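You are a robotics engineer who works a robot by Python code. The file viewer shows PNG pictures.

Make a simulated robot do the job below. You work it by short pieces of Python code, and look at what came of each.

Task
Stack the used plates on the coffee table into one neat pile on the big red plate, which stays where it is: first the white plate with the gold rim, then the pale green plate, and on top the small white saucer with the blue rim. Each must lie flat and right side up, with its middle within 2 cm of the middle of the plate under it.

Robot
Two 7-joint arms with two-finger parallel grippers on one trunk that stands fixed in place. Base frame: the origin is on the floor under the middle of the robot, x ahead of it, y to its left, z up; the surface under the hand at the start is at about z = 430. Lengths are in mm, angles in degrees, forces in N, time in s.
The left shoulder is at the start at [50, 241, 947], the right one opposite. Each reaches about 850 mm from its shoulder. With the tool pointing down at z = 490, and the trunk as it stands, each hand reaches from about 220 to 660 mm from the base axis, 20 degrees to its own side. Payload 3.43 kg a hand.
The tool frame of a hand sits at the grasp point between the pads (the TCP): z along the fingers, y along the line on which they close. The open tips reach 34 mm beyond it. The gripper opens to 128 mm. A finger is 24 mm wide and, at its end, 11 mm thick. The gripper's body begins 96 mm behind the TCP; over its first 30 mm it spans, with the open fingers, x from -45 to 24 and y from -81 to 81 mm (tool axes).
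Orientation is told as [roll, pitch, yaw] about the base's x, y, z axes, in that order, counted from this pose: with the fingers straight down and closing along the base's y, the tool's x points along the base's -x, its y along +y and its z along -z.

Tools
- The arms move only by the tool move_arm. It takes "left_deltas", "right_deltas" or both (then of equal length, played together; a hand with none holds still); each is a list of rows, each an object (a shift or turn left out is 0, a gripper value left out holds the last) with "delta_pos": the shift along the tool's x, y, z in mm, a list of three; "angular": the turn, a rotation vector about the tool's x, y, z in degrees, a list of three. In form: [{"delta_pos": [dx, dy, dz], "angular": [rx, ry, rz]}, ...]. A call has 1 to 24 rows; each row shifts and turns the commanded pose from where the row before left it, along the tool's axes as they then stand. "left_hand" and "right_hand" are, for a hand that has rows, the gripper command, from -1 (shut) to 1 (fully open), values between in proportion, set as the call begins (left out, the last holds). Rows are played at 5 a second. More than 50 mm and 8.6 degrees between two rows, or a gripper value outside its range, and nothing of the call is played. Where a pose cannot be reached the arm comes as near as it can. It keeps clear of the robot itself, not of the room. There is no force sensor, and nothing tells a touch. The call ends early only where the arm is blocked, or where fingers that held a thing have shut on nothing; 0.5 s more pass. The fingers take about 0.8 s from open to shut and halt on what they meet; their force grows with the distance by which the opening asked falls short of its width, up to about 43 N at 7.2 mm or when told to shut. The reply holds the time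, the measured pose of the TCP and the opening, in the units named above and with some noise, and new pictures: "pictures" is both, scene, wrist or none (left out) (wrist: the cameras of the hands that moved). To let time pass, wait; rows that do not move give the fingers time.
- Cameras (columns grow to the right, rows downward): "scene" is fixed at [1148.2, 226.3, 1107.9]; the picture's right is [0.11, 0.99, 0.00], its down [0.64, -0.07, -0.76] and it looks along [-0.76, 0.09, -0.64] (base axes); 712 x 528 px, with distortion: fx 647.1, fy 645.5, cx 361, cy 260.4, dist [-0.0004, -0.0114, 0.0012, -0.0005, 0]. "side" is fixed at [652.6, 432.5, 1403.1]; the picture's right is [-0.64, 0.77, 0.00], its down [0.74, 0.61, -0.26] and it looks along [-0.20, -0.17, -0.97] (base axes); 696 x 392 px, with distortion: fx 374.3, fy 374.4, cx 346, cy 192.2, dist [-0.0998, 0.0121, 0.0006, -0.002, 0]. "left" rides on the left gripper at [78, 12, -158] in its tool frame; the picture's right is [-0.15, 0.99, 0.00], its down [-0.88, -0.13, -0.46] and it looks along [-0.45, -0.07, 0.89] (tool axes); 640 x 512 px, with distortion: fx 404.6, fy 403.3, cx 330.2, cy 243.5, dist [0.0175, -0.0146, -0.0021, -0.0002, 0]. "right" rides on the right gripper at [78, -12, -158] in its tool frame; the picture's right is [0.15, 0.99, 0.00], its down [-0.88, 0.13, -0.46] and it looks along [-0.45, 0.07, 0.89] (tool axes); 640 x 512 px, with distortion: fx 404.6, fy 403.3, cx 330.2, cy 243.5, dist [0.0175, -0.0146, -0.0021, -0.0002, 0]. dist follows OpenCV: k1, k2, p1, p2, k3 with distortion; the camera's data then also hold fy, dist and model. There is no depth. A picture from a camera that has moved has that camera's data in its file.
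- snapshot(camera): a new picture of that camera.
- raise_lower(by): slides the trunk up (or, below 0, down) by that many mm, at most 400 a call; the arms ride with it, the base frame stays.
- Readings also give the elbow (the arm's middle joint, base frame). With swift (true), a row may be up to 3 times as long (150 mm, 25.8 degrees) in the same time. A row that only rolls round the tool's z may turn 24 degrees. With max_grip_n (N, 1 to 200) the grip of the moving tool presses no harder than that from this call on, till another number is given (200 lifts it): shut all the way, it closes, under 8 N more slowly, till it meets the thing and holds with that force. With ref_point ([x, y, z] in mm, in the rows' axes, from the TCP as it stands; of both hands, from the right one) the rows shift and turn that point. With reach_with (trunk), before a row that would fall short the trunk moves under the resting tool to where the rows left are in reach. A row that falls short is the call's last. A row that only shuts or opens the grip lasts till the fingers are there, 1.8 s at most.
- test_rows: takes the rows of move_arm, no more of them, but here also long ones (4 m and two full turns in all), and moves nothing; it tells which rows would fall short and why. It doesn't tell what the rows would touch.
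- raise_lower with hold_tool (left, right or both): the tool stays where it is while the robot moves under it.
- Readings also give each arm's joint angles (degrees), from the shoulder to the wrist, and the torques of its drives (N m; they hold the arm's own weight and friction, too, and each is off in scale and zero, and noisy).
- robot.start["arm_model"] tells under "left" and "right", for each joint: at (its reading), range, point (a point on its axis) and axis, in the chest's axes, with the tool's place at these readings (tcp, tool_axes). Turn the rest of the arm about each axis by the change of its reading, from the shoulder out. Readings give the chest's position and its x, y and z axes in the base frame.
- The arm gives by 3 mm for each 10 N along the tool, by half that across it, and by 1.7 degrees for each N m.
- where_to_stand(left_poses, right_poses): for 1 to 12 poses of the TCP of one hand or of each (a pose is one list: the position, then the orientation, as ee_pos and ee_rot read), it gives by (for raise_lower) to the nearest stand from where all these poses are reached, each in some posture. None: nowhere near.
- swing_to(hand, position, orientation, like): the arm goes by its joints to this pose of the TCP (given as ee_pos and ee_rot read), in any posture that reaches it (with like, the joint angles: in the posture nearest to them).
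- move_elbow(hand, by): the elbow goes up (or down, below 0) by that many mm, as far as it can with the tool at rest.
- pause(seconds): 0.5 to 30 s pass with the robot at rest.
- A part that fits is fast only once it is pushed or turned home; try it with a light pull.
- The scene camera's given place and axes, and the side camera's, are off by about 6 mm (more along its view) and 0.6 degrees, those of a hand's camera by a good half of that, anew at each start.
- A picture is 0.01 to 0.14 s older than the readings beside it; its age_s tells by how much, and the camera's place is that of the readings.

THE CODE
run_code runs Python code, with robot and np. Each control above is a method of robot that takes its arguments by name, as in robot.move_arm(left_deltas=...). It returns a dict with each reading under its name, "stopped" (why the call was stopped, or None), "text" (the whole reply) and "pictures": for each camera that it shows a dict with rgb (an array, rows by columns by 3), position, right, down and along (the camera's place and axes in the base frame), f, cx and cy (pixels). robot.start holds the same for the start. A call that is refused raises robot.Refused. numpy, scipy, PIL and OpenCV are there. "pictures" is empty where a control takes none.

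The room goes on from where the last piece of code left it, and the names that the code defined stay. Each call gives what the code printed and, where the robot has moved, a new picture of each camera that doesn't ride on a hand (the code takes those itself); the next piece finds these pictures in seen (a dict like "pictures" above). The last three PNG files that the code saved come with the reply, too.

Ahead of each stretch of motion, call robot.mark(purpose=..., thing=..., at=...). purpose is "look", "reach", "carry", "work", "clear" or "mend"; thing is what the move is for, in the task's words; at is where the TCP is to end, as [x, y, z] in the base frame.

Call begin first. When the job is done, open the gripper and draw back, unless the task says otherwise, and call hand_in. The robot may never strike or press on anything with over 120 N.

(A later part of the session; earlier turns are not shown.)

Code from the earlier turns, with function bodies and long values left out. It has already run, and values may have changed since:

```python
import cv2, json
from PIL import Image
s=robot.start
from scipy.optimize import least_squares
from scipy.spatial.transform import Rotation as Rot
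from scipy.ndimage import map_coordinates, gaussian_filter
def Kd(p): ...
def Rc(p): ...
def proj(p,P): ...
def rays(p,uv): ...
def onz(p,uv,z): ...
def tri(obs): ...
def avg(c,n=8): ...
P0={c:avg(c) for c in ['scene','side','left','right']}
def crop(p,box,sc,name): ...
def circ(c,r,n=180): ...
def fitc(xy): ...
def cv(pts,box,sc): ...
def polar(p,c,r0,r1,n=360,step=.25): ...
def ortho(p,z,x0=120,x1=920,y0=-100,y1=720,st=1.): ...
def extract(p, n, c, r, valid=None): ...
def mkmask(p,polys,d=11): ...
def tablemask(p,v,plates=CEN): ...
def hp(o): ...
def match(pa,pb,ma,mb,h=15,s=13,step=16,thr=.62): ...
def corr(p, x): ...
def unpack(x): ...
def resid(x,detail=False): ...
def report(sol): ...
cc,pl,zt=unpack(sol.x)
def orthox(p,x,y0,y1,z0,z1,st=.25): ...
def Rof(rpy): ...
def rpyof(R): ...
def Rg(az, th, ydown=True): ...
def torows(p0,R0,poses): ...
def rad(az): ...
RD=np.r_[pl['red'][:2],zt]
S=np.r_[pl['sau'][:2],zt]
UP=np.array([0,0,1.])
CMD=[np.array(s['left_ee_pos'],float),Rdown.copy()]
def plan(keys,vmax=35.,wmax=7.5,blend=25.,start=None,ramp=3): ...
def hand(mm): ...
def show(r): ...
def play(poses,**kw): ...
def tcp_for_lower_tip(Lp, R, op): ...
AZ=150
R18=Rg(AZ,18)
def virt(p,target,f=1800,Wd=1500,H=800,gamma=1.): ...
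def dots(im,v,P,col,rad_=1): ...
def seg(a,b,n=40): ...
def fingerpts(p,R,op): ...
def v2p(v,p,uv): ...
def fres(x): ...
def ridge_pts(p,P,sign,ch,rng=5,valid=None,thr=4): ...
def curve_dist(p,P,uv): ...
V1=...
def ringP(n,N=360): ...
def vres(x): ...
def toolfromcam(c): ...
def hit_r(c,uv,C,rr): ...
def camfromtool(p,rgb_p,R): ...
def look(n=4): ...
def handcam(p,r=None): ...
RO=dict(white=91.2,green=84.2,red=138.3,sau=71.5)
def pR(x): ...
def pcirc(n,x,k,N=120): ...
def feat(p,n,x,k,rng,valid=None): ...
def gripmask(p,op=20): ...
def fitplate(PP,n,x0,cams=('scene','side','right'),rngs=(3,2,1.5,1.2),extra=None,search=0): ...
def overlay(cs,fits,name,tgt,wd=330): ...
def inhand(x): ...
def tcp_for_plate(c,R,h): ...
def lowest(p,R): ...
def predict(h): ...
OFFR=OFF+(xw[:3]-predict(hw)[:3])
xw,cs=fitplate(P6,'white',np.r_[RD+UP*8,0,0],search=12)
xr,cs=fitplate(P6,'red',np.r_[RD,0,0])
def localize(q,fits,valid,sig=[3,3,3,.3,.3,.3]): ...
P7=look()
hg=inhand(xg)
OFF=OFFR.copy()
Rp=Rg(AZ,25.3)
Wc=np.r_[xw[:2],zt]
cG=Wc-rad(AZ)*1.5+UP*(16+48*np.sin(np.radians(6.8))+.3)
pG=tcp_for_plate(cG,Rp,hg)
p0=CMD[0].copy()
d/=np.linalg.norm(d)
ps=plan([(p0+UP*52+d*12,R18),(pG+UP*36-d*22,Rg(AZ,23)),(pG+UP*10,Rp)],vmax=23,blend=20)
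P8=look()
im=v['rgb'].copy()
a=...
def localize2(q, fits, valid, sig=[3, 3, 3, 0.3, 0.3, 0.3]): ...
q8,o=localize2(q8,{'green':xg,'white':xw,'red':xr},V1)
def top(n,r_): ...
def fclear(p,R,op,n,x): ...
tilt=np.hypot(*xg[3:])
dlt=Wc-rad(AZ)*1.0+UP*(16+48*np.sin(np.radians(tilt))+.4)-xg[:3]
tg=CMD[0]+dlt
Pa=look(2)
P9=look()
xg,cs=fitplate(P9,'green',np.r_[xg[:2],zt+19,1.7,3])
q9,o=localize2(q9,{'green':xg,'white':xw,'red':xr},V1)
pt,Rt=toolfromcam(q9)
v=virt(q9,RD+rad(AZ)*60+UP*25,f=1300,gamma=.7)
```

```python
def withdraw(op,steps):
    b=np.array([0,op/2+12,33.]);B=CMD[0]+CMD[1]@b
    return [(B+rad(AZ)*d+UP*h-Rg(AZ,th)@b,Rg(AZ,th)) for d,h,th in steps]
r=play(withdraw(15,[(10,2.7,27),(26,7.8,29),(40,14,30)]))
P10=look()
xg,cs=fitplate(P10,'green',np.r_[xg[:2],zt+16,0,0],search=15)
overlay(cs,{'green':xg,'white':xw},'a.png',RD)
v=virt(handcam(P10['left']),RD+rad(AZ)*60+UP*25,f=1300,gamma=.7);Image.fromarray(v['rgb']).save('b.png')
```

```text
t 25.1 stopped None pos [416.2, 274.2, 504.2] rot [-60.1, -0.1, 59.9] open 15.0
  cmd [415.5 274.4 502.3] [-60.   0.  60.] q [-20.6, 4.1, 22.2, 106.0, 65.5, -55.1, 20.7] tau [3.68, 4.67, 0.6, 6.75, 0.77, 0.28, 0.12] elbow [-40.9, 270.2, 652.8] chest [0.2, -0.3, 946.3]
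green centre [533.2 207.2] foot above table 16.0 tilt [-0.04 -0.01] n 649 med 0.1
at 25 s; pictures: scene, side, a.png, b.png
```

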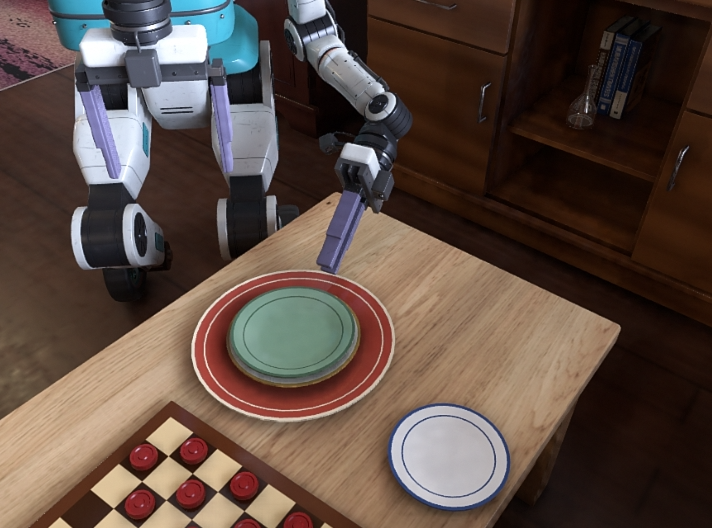

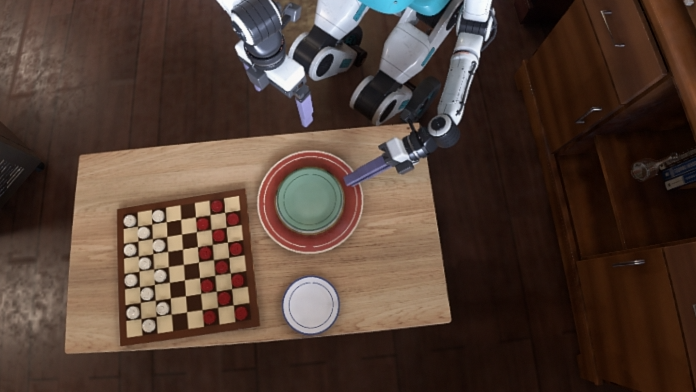

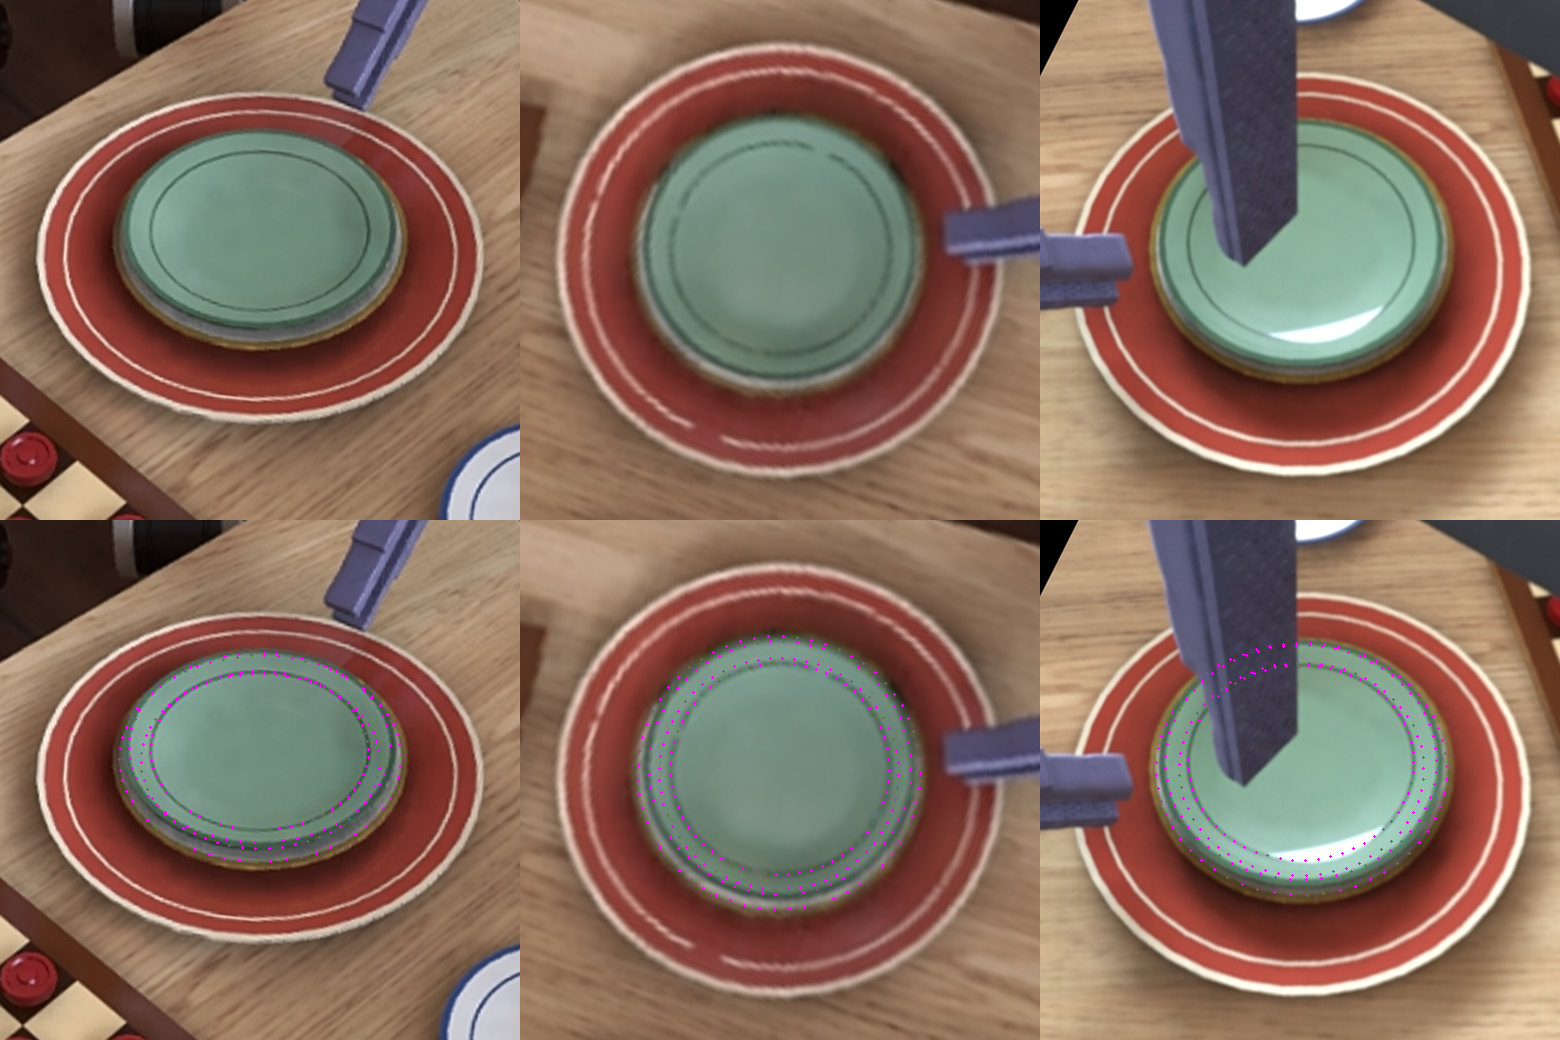

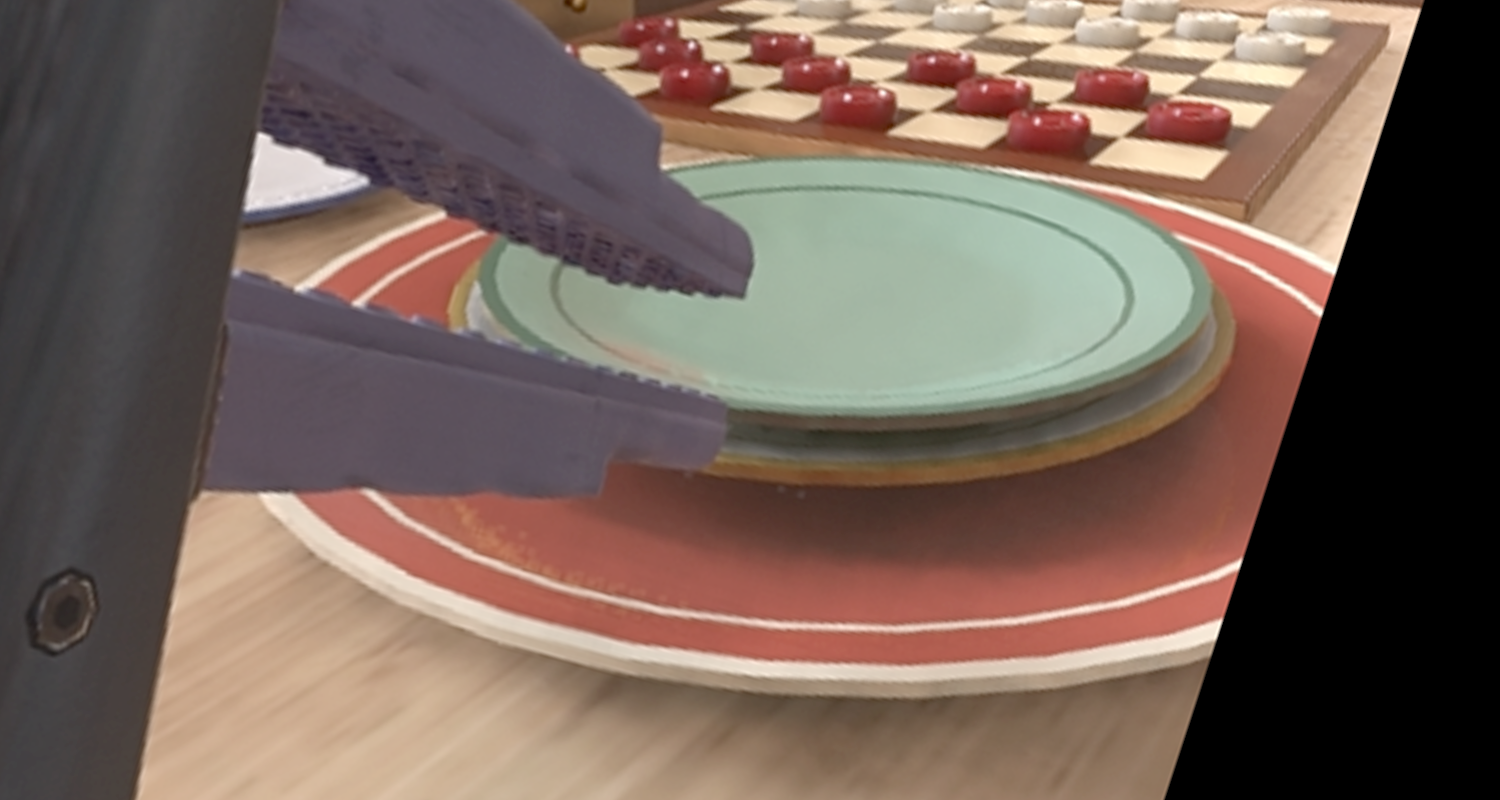

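```python
OFF=np.array([1.5,-.8,3.5])
bB=np.array([0,9+11.5,33.5])
def tcpB(B,R): return B-OFF-R@bB
Rs=Rg(183,35)
Bs=S+rad(170)*4+UP*8
C2=np.array([402,479,zt]);Re=Rg(160,35);R11=Rg(155,11)
gS=tcp_for_lower_tip(C2+rad(155)*57.5+UP*6,R11,18)-OFF
keys=[(CMD[0]+[25,45,38],Rg(155,31)),(tcpB(Bs+UP*48+rad(190)*45,Rs),Rs),(tcpB(Bs+UP*7,Rs),Rs)]
rest=[(tcpB(Bs-UP*2,Rs),Rs),(tcpB(np.array([580,455,zt+6]),Rg(172,35)),Rg(172,35)),(tcpB(C2+UP*6,Re),Re),(gS+rad(155)*35+UP*10,R11),(gS,R11)]
print(robot.test_rows(left_deltas=torows(*CMD,keys+rest))['text'])
print([round(np.linalg.norm(p-R[:,2]*236-[50,241,946])) for p,R in keys+rest])
ps=plan(keys,vmax=32,blend=25)
print(len(ps),[(round(np.linalg.norm((p+R@bB-RD)[:2])),round(np.linalg.norm((p+R@bB-S)[:2])),round((p+OFF+R@bB)[2]-zt),round(lowest(p,R))) for p,R in ps])
xs,cs=fitplate(P10,'sau',np.r_[S,0,0],cams=('scene','side'))
# left table edge, from the side camera
E=[]
for t_ in np.linspace(200,520,17):
    L=np.array([t_,t_+139,zt])+np.arange(-15,15,.25)[:,None]*rad(135);uv=proj(cs['side'],L)
    g=map_coordinates(P10['side']['rgb'][...,0].astype(float),uv.T[::-1],order=3);e=L[np.gradient(g).argmin()]
    uv=proj(cs['scene'],L);g=map_coordinates(P10['scene']['rgb'][...,0].astype(float),uv.T[::-1],order=3);e2=L[np.gradient(g).argmin()]
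    E.append((round(t_),round(e[1]-e[0],1),round(e2[1]-e2[0],1)))
print(np.array(E).T)
```

```text
every row is in reach
[388, 527, 587, 593, 527, 485, 588, 589]
14 [(117, 316, 44, 70), (120, 304, 56, 83), (124, 284, 71, 98), (122, 258, 74, 103), (121, 228, 71, 101), (128, 198, 69, 100), (140, 168, 66, 98), (157, 138, 64, 97), (178, 108, 61, 96), (201, 79, 58, 94), (224, 51, 52, 89), (243, 27, 35, 72), (255, 13, 22, 59), (261, 6, 15, 52)]
sau centre [731.9 381.8] foot above table -0.1 tilt [-0.01  0.02] n 479 med 0.07
[[200.  220.  240.  260.  280.  300.  320.  340.  360.  380.  400.  420.
  440.  460.  480.  500.  520. ]
 [148.9 128.4 136.5 136.9 137.6 136.9 135.8 136.5 137.2 137.9 136.9 137.2
  136.2 137.2 137.9 136.5 137.9]
 [120.6 128.4 134.8 134.8 134.1 135.1 134.4 135.5 134.4 135.5 134.4 135.5
  134.8 135.5 135.5 135.1 134.8]]
at 25 s; pictures: scene, side
```

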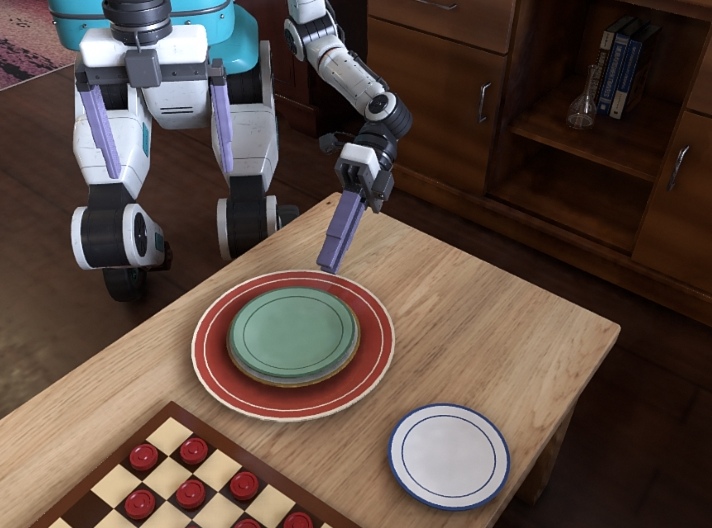

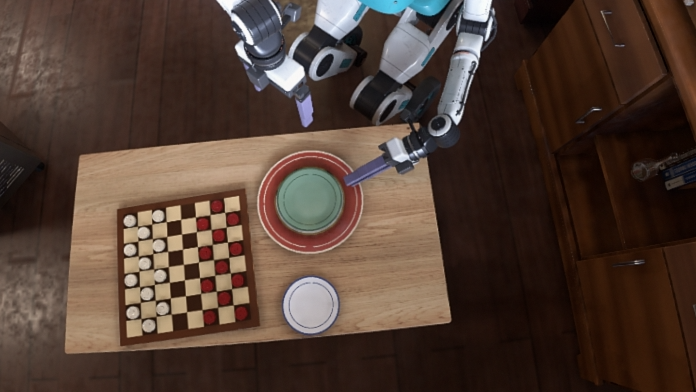

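```python
robot.mark(purpose='reach',thing='small white saucer with the blue rim',at=tcpB(Bs,Rs).round(0).tolist())
r=play(ps,left_hand=hand(18))
P11=look()
q=handcam(P11['left'])
q11,o=localize(q,{'sau':xs},V1)
q11,o=localize2(q11,{'sau':xs},V1)
pt,Rt=toolfromcam(q11);print('B rel saucer',(pt+Rt@bB-S).round(1))
v=virt(q11,S+UP*10,f=1300,gamma=.8);im=v['rgb'].copy()
for k in('ring','band'):dots(im,v,pcirc('sau',xs,k),(255,0,255))
Image.fromarray(im).save('a.png')
def fingerview(PP,pt,Rt,op,name):
    ims=[]
    for c in('scene','side'):
        qq=corr(dict(P0[c],rgb=PP[c]['rgb']),cc[c]);tg=pt+Rt[:,2]*30;vv=virt(qq,tg,f=4*np.linalg.norm(tg-qq['position']),Wd=700,H=700);im=vv['rgb'].copy();dots(im,vv,fingerpts(pt,Rt,op+2),(255,0,0));ims.append(im)
    Image.fromarray(np.hstack(ims)).save(name)
fingerview(P11,pt,Rt,18,'b.png')
```

```text
t 29.0 stopped None pos [711.0, 385.2, 480.9] rot [-54.8, 0.1, 92.9] open 18.2
  cmd [710.8 382.5 480.4] [-55.   0.  93.] q [36.4, 6.5, 21.5, 39.5, 24.4, -25.7, 50.8] tau [15.01, 4.12, -1.32, 7.1, 0.21, 0.78, 0.19] elbow [248.8, 282.7, 709.8] chest [0.2, -0.3, 946.4]
[('sau', 53)] tool-cmd [-1.7  0.8  3.1] [-55.14   0.29  92.98] med 0.23
[('sau', 95)] tool-cmd [-1.5  0.7  3.2] [-54.94   0.19  92.97] med 0.25
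B rel saucer [-6.9  2.1 14.7]
at 29 s; pictures: scene, side, a.png, b.png
```

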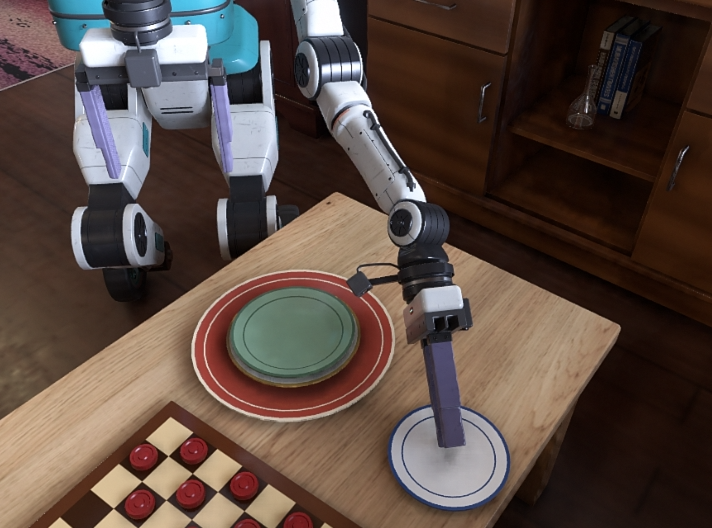

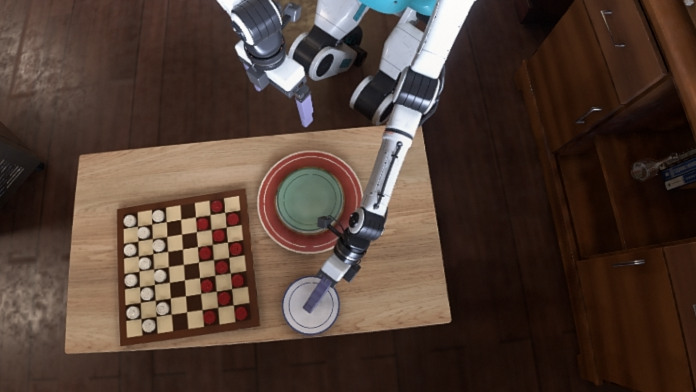

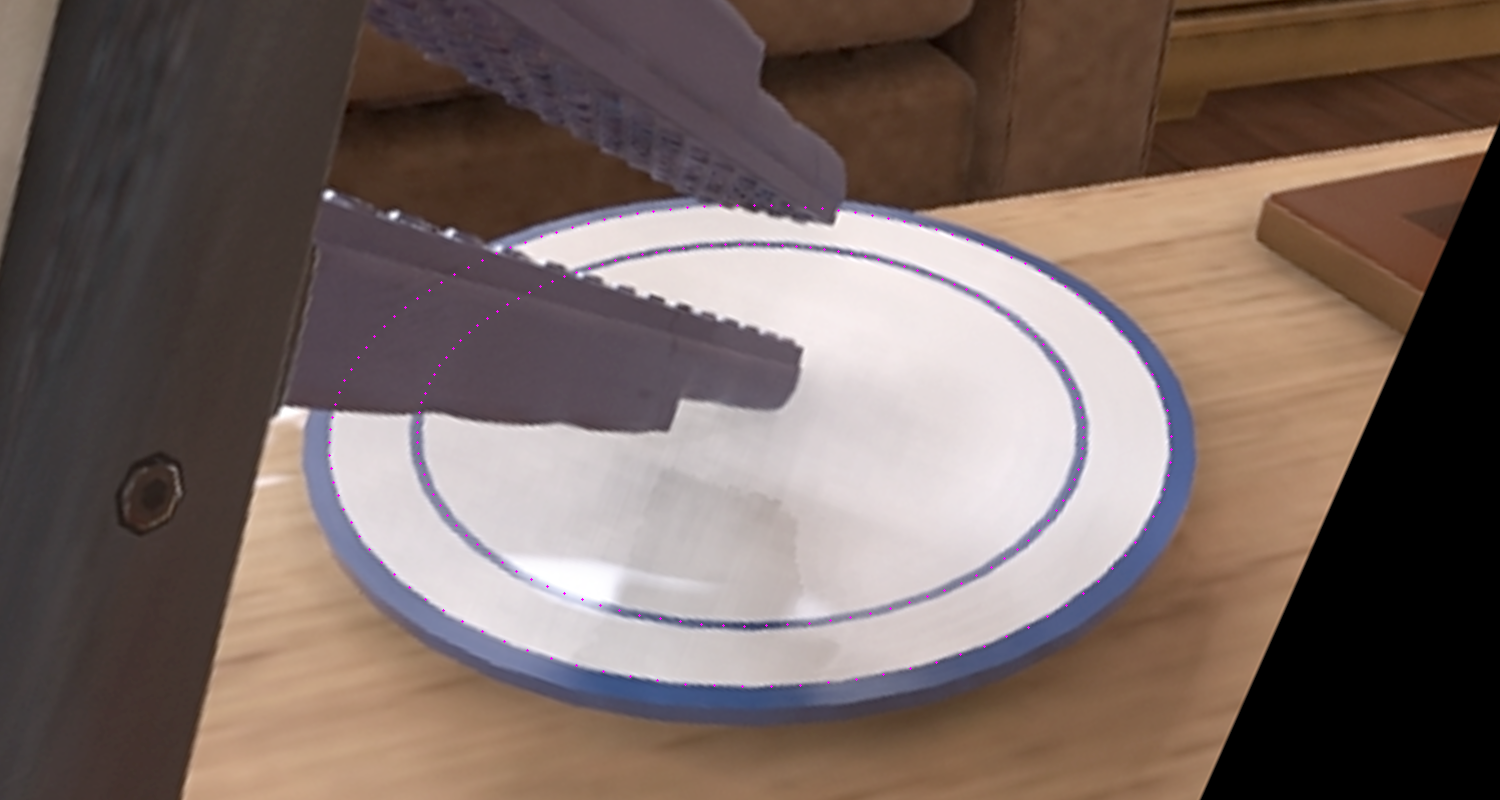

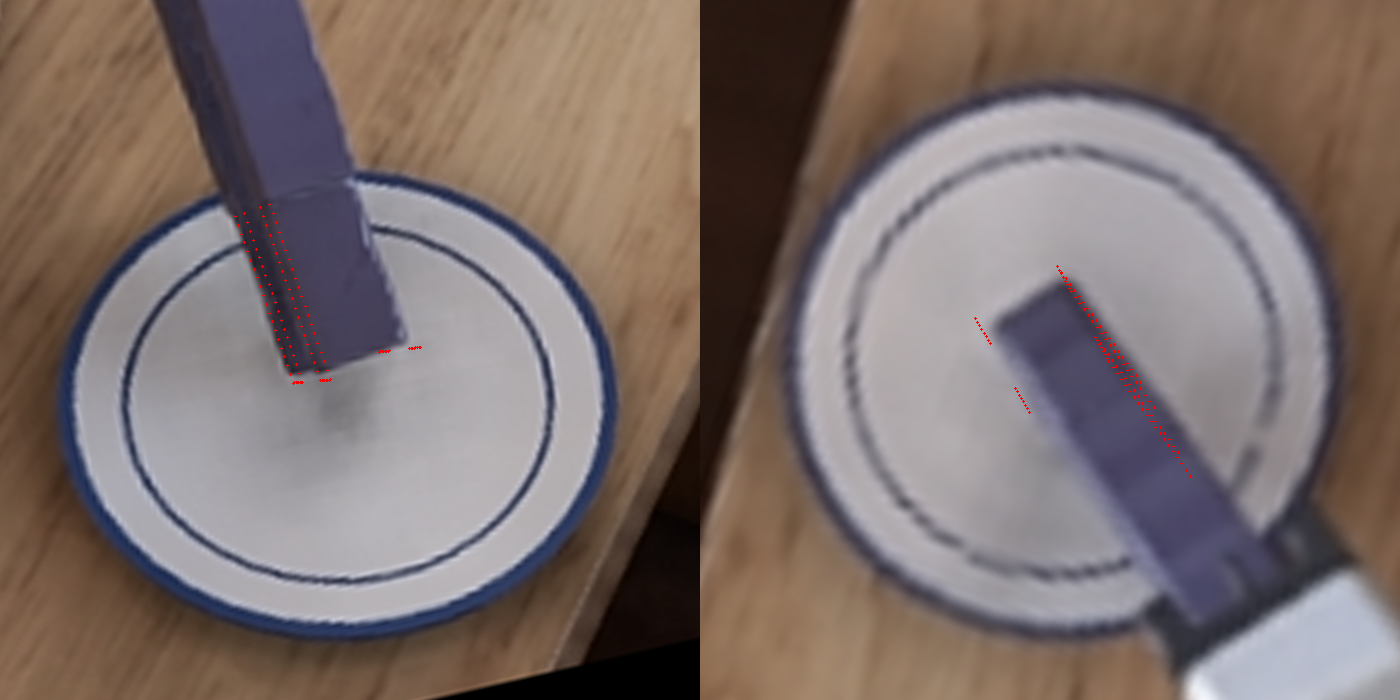

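```python
AM=s['arm_model']['left']
def fk(qd):
    R=np.eye(3);t=np.array([.2,-.3,946.3]);pts=[];axs=[];fr=[]
    for q_,q0,p,a in zip(qd,AM['at'],AM['point'],AM['axis']):
        p=np.array(p);a=np.array(a)/np.linalg.norm(a);pts.append(R@p+t);axs.append(R@a)
        Rj=Rot.from_rotvec(a*np.radians(q_-q0)).as_matrix();t=t+R@(p-Rj@p);R=R@Rj;fr.append((R,t))
    return R@AM['tcp']+t,R@np.array(AM['tool_axes']).T,np.array(pts),np.array(axs),fr
def jac(qd):
    p,R,pts,axs,_=fk(qd);return np.cross(axs,(p+R@bB-pts)/1000)
rh=r
endp=tcpB(C2+UP*6,Re)
robot.mark(purpose='work',thing='small white saucer with the blue rim',at=endp.round(0).tolist())
r=play(plan([(CMD[0]+[3,0,-9.5],Rs)],vmax=5,ramp=2))
J=jac(r['left_joint angles']);dt=np.array(r['left_joint torques'])-rh['left_joint torques']
print(J.round(2).T,dt.round(2),'F',-np.linalg.lstsq(J,dt,rcond=None)[0].round(1))
P12=look(2)
q12,o=localize2(corr(handcam(P12['left']),np.r_[Rc(q11)@[-4.3,2.1,1.],0,0,0]),{'sau':xs},V1)
pt,Rt=toolfromcam(q12);print('B rel saucer',(pt+Rt@bB-S).round(1))
v=virt(q12,S+UP*10,f=1300,gamma=.8);Image.fromarray(v['rgb']).save('a.png')
```

```text
t 30.0 stopped None pos [713.7, 383.7, 474.4] rot [-55.0, 0.0, 92.8] open 18.1
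  cmd [713.8 382.5 470.9] [-55.   0.  93.] q [38.2, 7.4, 20.7, 34.2, 28.1, -22.6, 47.5] tau [14.27, 5.11, -1.06, 5.73, 0.16, 0.58, 0.15] elbow [251.9, 288.2, 717.7] chest [-0.1, -0.5, 946.4]
[[ 0.51 -0.09 -0.05  0.25  0.05  0.12  0.  ]
 [ 0.    0.82  0.22  0.16 -0.09  0.19 -0.02]
 [ 0.68  0.11 -0.    0.47  0.05  0.15  0.  ]] [-0.74  0.99  0.26 -1.37 -0.05 -0.2  -0.04] F [-7.1 -2.7  6.8]
[('sau', 81)] tool-cmd [-1.7  0.5  4.4] [-5.526e+01  9.000e-02  9.285e+01] med 0.24
B rel saucer [-4.   1.9  6.5]
at 30 s; pictures: scene, side, a.png
```

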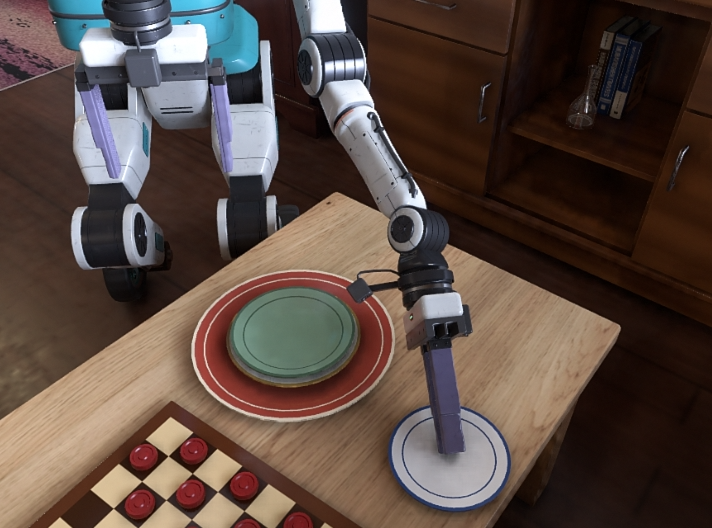

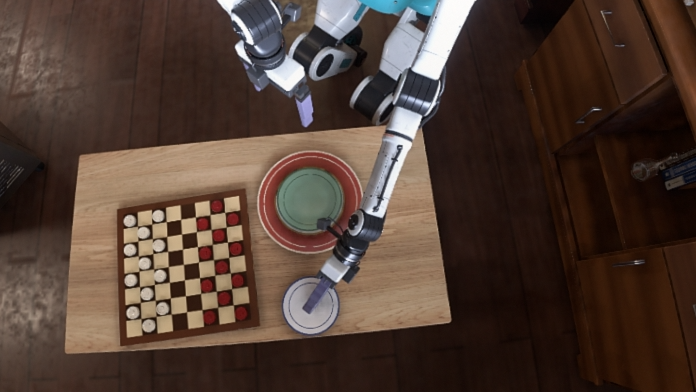

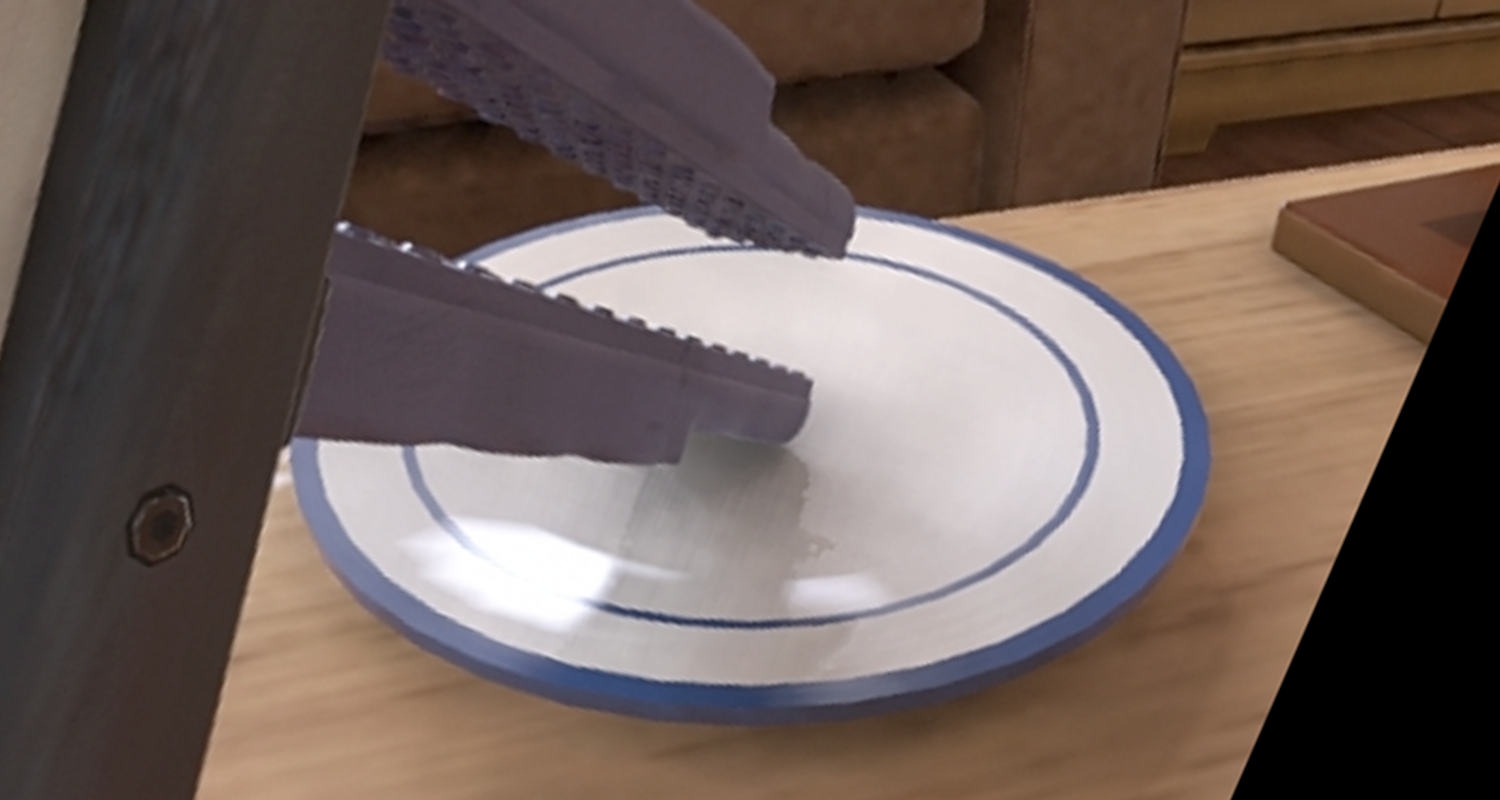

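```python
xs,cs=fitplate(P12,'sau',xs,cams=('scene','side'))
p0=CMD[0].copy()
r=play([(p0+rad(155)*7-UP*.6,Rs),(p0+rad(155)*20-UP*.7,Rs)])
J=jac(r['left_joint angles']);dt=np.array(r['left_joint torques'])-rh['left_joint torques']
print(dt.round(2),'F',-np.linalg.lstsq(J,dt,rcond=None)[0].round(1))
P13=look(2)
xs2,cs=fitplate(P13,'sau',xs+np.r_[rad(155)*10,0,0],cams=('scene','side'),search=15)
q=handcam(P13['left']);q13,o=localize2(corr(q,np.r_[Rc(q)@[-4.3,2.1,1.],0,0,0]),{'sau':xs2},V1)
pt,Rt=toolfromcam(q13);print('B rel saucer',(pt+Rt@bB-xs2[:3]).round(1))
v=virt(q13,xs2[:3]+UP*10,f=1300,gamma=.8);Image.fromarray(v['rgb']).save('a.png')
```

```text
sau centre [732.8 382.2] foot above table -0.0 tilt [0.01 0.06] n 408 med 0.08
t 30.8 stopped None pos [696.3, 391.9, 474.1] rot [-55.1, 0.1, 92.8] open 17.7
  cmd [695.7 390.9 470.2] [-55.   0.  93.] q [33.1, 7.0, 21.5, 42.8, 27.7, -26.3, 48.8] tau [11.8, 4.88, -0.55, 6.15, 0.15, 0.2, 0.21] elbow [235.1, 289.6, 700.7] chest [0.1, -0.4, 946.4]
[-3.21  0.76  0.77 -0.95 -0.06 -0.58  0.02] F [ 9.6  0.3 -2.6]
sau centre [715.8 390.5] foot above table 0.0 tilt [-0.05  0.1 ] n 412 med 0.09
[('sau', 79)] tool-cmd [-0.3  0.9  5.1] [-5.534e+01  6.000e-02  9.285e+01] med 0.25
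B rel saucer [-4.6  2.1  6.5]
at 31 s; pictures: scene, side, a.png
```

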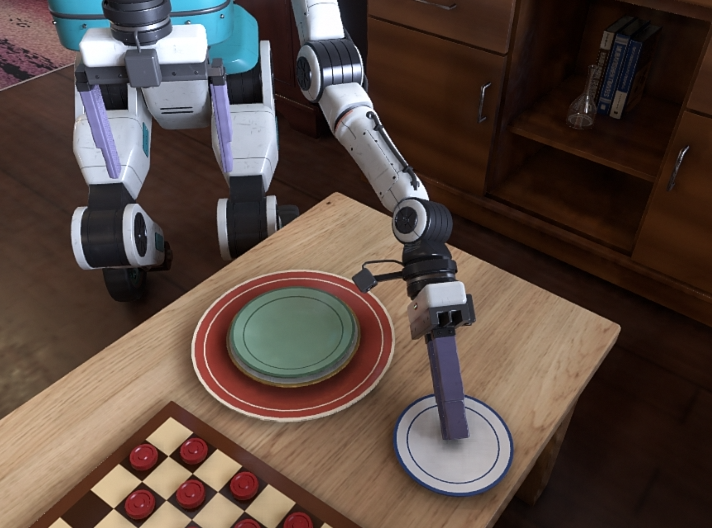

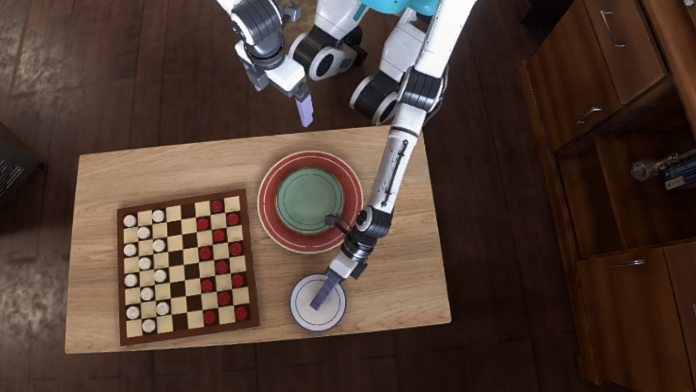

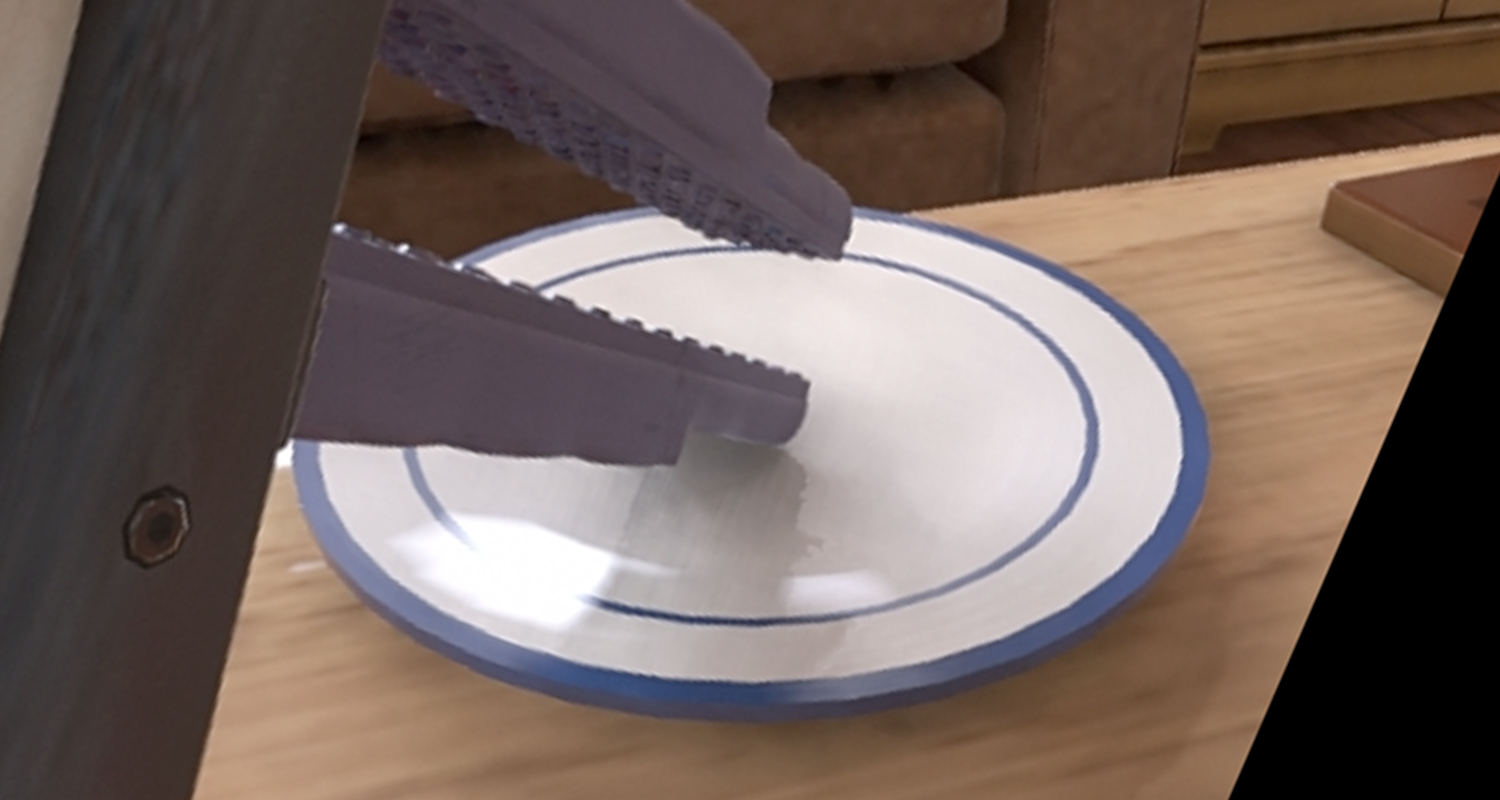

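```python
C2=np.array([403,478,zt])
rel=CMD[1].T@(xs2[:3]-CMD[0])     # saucer centre in the commanded tool frame
def dragpose(c,az,dz): R=Rg(az,35);return (np.r_[c[:2],zt]-R@rel+UP*dz,R)
keys=[dragpose([672,411],179.5,-1.1),dragpose([575,453],172,-1.4),dragpose(C2-[2,-2,0],160,-1.7)]
ps=plan(keys,vmax=16,blend=40)
cen=[p+R@rel for p,R in ps]
print(len(ps),'gap to red',min(np.linalg.norm((c-RD)[:2]) for c in cen)-210,robot.test_rows(left_deltas=torows(*CMD,ps))['text'])
r=play(ps)
P14=look(4)
xs3,cs=fitplate(P14,'sau',np.r_[C2,0,0],cams=('scene','side'),search=30)
print('centre inside edge',(xs3[0]+138.5-xs3[1])/2**.5)
q14,o=localize2(handcam(P14['left']),{'sau':xs3},V1)
pt,Rt=toolfromcam(q14);print('B rel saucer',(pt+Rt@bB-xs3[:3]).round(1))
v=virt(q14,xs3[:3]+UP*10,f=1300,gamma=.8);Image.fromarray(v['rgb']).save('a.png')
overlay(cs,{'sau':xs3},'b.png',C2)
```

```text
23 gap to red 31.819662824900774 every row is in reach
t 35.7 stopped None pos [385.6, 491.2, 473.4] rot [-55.8, 0.1, 70.1] open 17.4
  cmd [382.6 488.2 468.4] [-55.   0.  70.] q [-17.0, 20.5, 38.7, 81.4, 82.2, -60.1, 10.3] tau [-0.48, 8.97, 1.6, 3.49, -0.86, -0.37, 0.06] elbow [-19.0, 362.6, 669.3] chest [-0.1, -0.6, 946.4]
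clock: 35.7
left_ee_pos: [385.6, 491.2, 473.4]
left_ee_rot: [-55.8, 0.1, 70.1]
left_opening: 17.4
left_joint angles: [-17.0, 20.5, 38.7, 81.4, 82.2, -60.1, 10.3]
left_joint torques: [-0.48, 8.97, 1.6, 3.49, -0.86, -0.37, 0.06]
left_elbow: [-19.0, 362.6, 669.3]
right_ee_pos: [436.2, 70.1, 700.7]
right_ee_rot: [0.0, 0.0, 0.0]
right_opening: 128.0
right_joint angles: [91.2, -0.3, -93.4, 79.2, -88.2, 86.8, -100.5]
right_joint torques: [21.92, -0.02, 6.44, 0.35, -0.3, -0.03, -0.06]
right_elbow: [359.4, -221.0, 954.0]
left joints allow a turn about the tool's z of: [180.0, -240.0]
trunk travel left (down, up): [-118.0, 283.0]
chest position: [-0.1, -0.6, 946.4]
chest axes: [[1.0, 0.0, 0.0004], [0.0, 1.0, 0.0005], [-0.0004, -0.0005, 1.0]]
sau centre [406.3 477.9] foot above table -0.1 tilt [-0.  0.] n 433 med 0.09
centre inside edge 47.35620067174956
[('sau', 84)] tool-cmd [ 3.7 -1.3  7.1] [-55.77  -0.09  69.86] med 0.28
B rel saucer [-4.9  3.6  7. ]
at 36 s; pictures: scene, side, a.png, b.png
```

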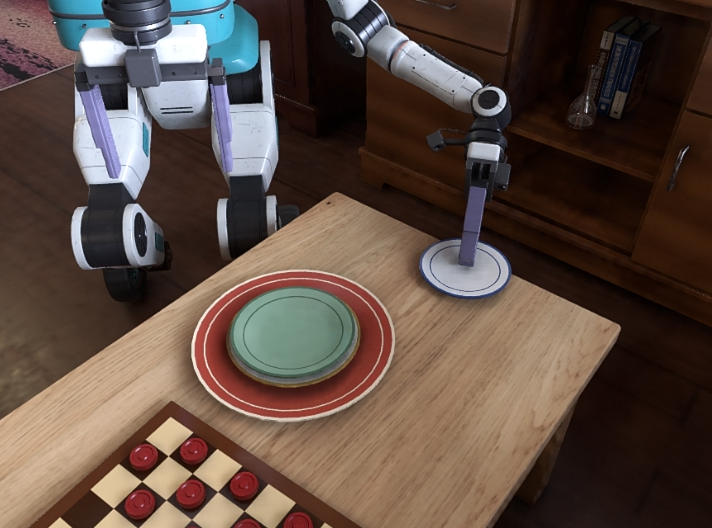

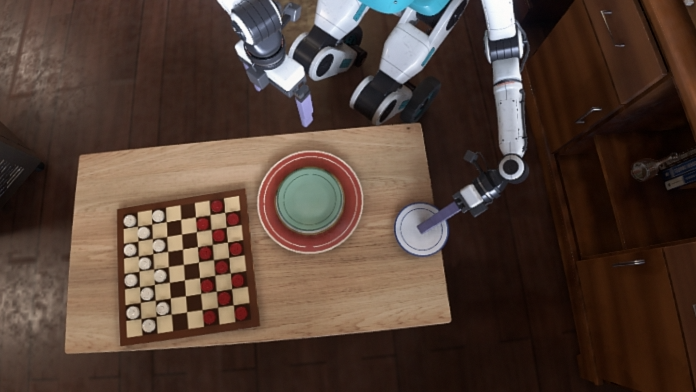

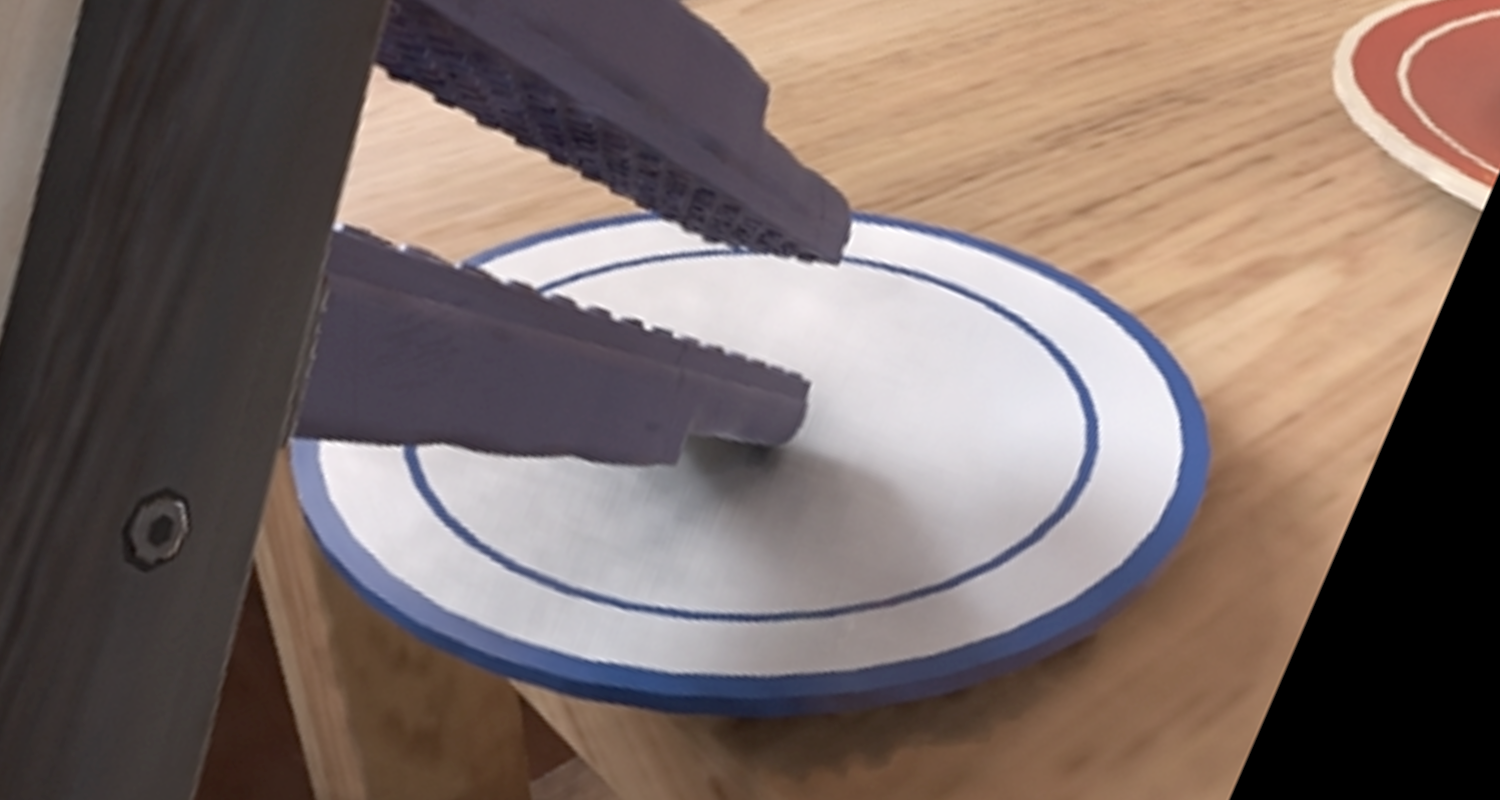

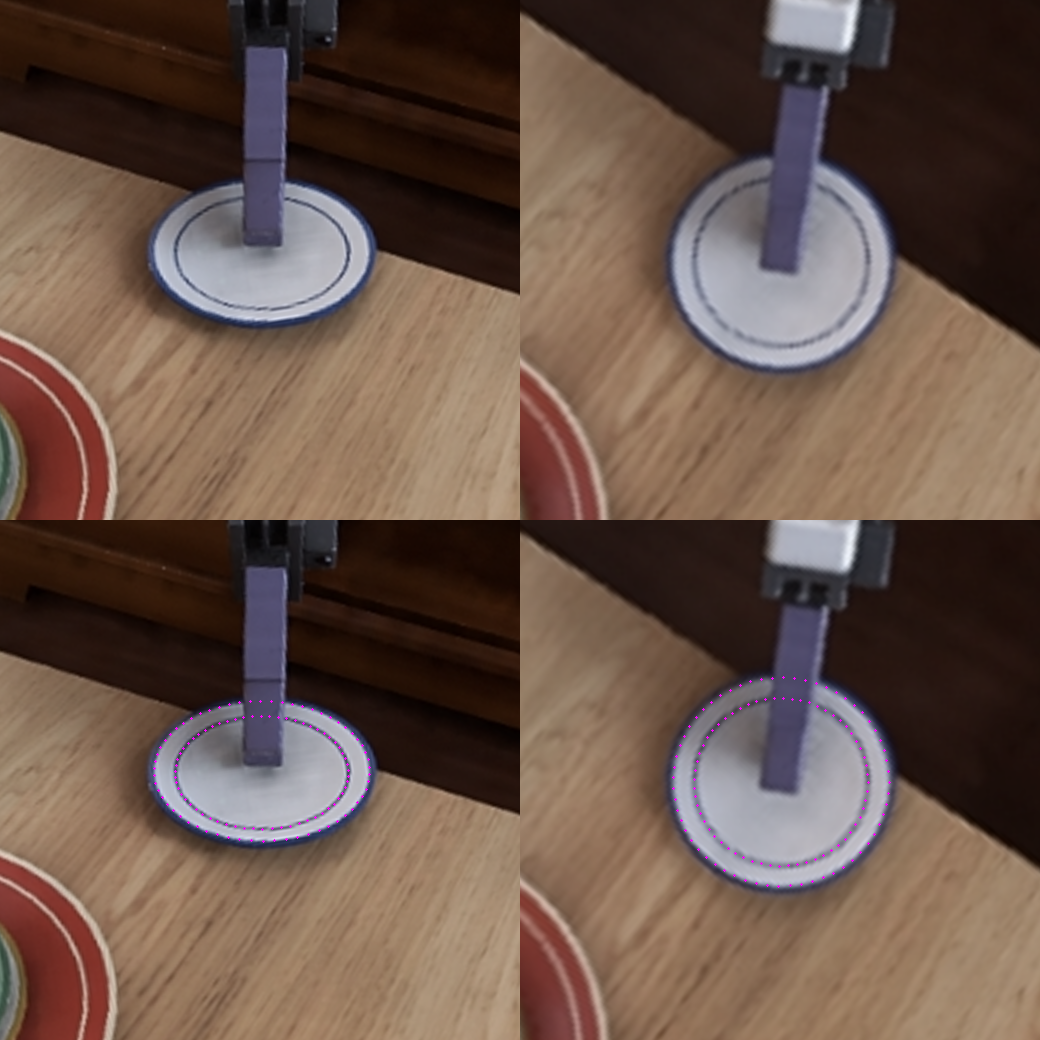

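```python
AS=154;R11=Rg(AS,11);OFF=np.array([2.4,-2.0,3.9])
S2=np.r_[xs3[:2],zt]
gS=tcp_for_lower_tip(S2+rad(AS)*57+UP*4.8,R11,18)-OFF
B0=CMD[0]+OFF+CMD[1]@bB
Ra=Rg(160,34);Rb=Rg(AS,13)
keys=[(tcpB(B0+UP*25,Ra),Ra),(tcpB(S2+rad(AS)*90+UP*29,Rb),Rb),(gS+rad(AS)*33,R11)]
ps=plan(keys,vmax=18,wmax=5,blend=13,ramp=2)
print(len(ps),[(round(np.linalg.norm((p+OFF+R@bB-S2)[:2])),round((p+OFF+R@bB)[2]-zt)) for p,R in ps],robot.test_rows(left_deltas=torows(*CMD,ps+[(gS,R11)]))['text'])
robot.mark(purpose='reach',thing='small white saucer with the blue rim',at=gS.round(0).tolist())
r=play(ps)
P15=look(4)
xs3,cs=fitplate(P15,'sau',xs3,cams=('scene','side'),search=6)
print('centre inside edge',(xs3[0]+138.5-xs3[1])/2**.5)
q15,o=localize(handcam(P15['left']),{'sau':xs3,'green':xg},V1)
pt,Rt=toolfromcam(q15);Lp=pt+Rt@[0,9,33]-xs3[:3];print('L rel saucer',Lp@rad(AS),Lp@rad(AS+90),Lp[2])
v=virt(q15,S2+rad(AS)*50+UP*10,f=1500,gamma=.8);im=v['rgb'].copy()
for n,x in(('sau',xs3),('green',xg)):
    for k in('ring','band'):dots(im,v,pcirc(n,x,k),(255,0,255))
dots(im,v,seg([158,296.5,zt],[543,681.5,zt],150),(0,255,0))
Image.fromarray(im).save('a.png')
```

```text
10 [(7, 12), (11, 26), (23, 28), (38, 28), (53, 28), (69, 28), (83, 28), (91, 19), (92, 2), (93, -6)] every row is in reach
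t 38.1 stopped None pos [295.1, 533.6, 450.7] rot [-79.1, -0.4, 64.0] open 18.2
  cmd [294.6 533.2 449.1] [-79.  -0.  64.] q [-7.2, 30.7, 50.5, 28.7, 107.5, -90.6, -38.1] tau [1.22, 12.31, 1.27, 5.04, 0.68, -0.55, 0.18] elbow [32.1, 414.3, 687.9] chest [0.2, -0.3, 946.4]
sau centre [403.9 478. ] foot above table -0.2 tilt [-0.02 -0.01] n 469 med 0.09
centre inside edge 45.579168699099355
[('sau', 58)] tool-cmd [ 0.8 -1.5  3.4] [-79.31  -0.39  63.83] med 0.26
L rel saucer 90.34073995022968 -0.7289270493670647 4.845009872464686
at 38 s; pictures: scene, side, a.png
```

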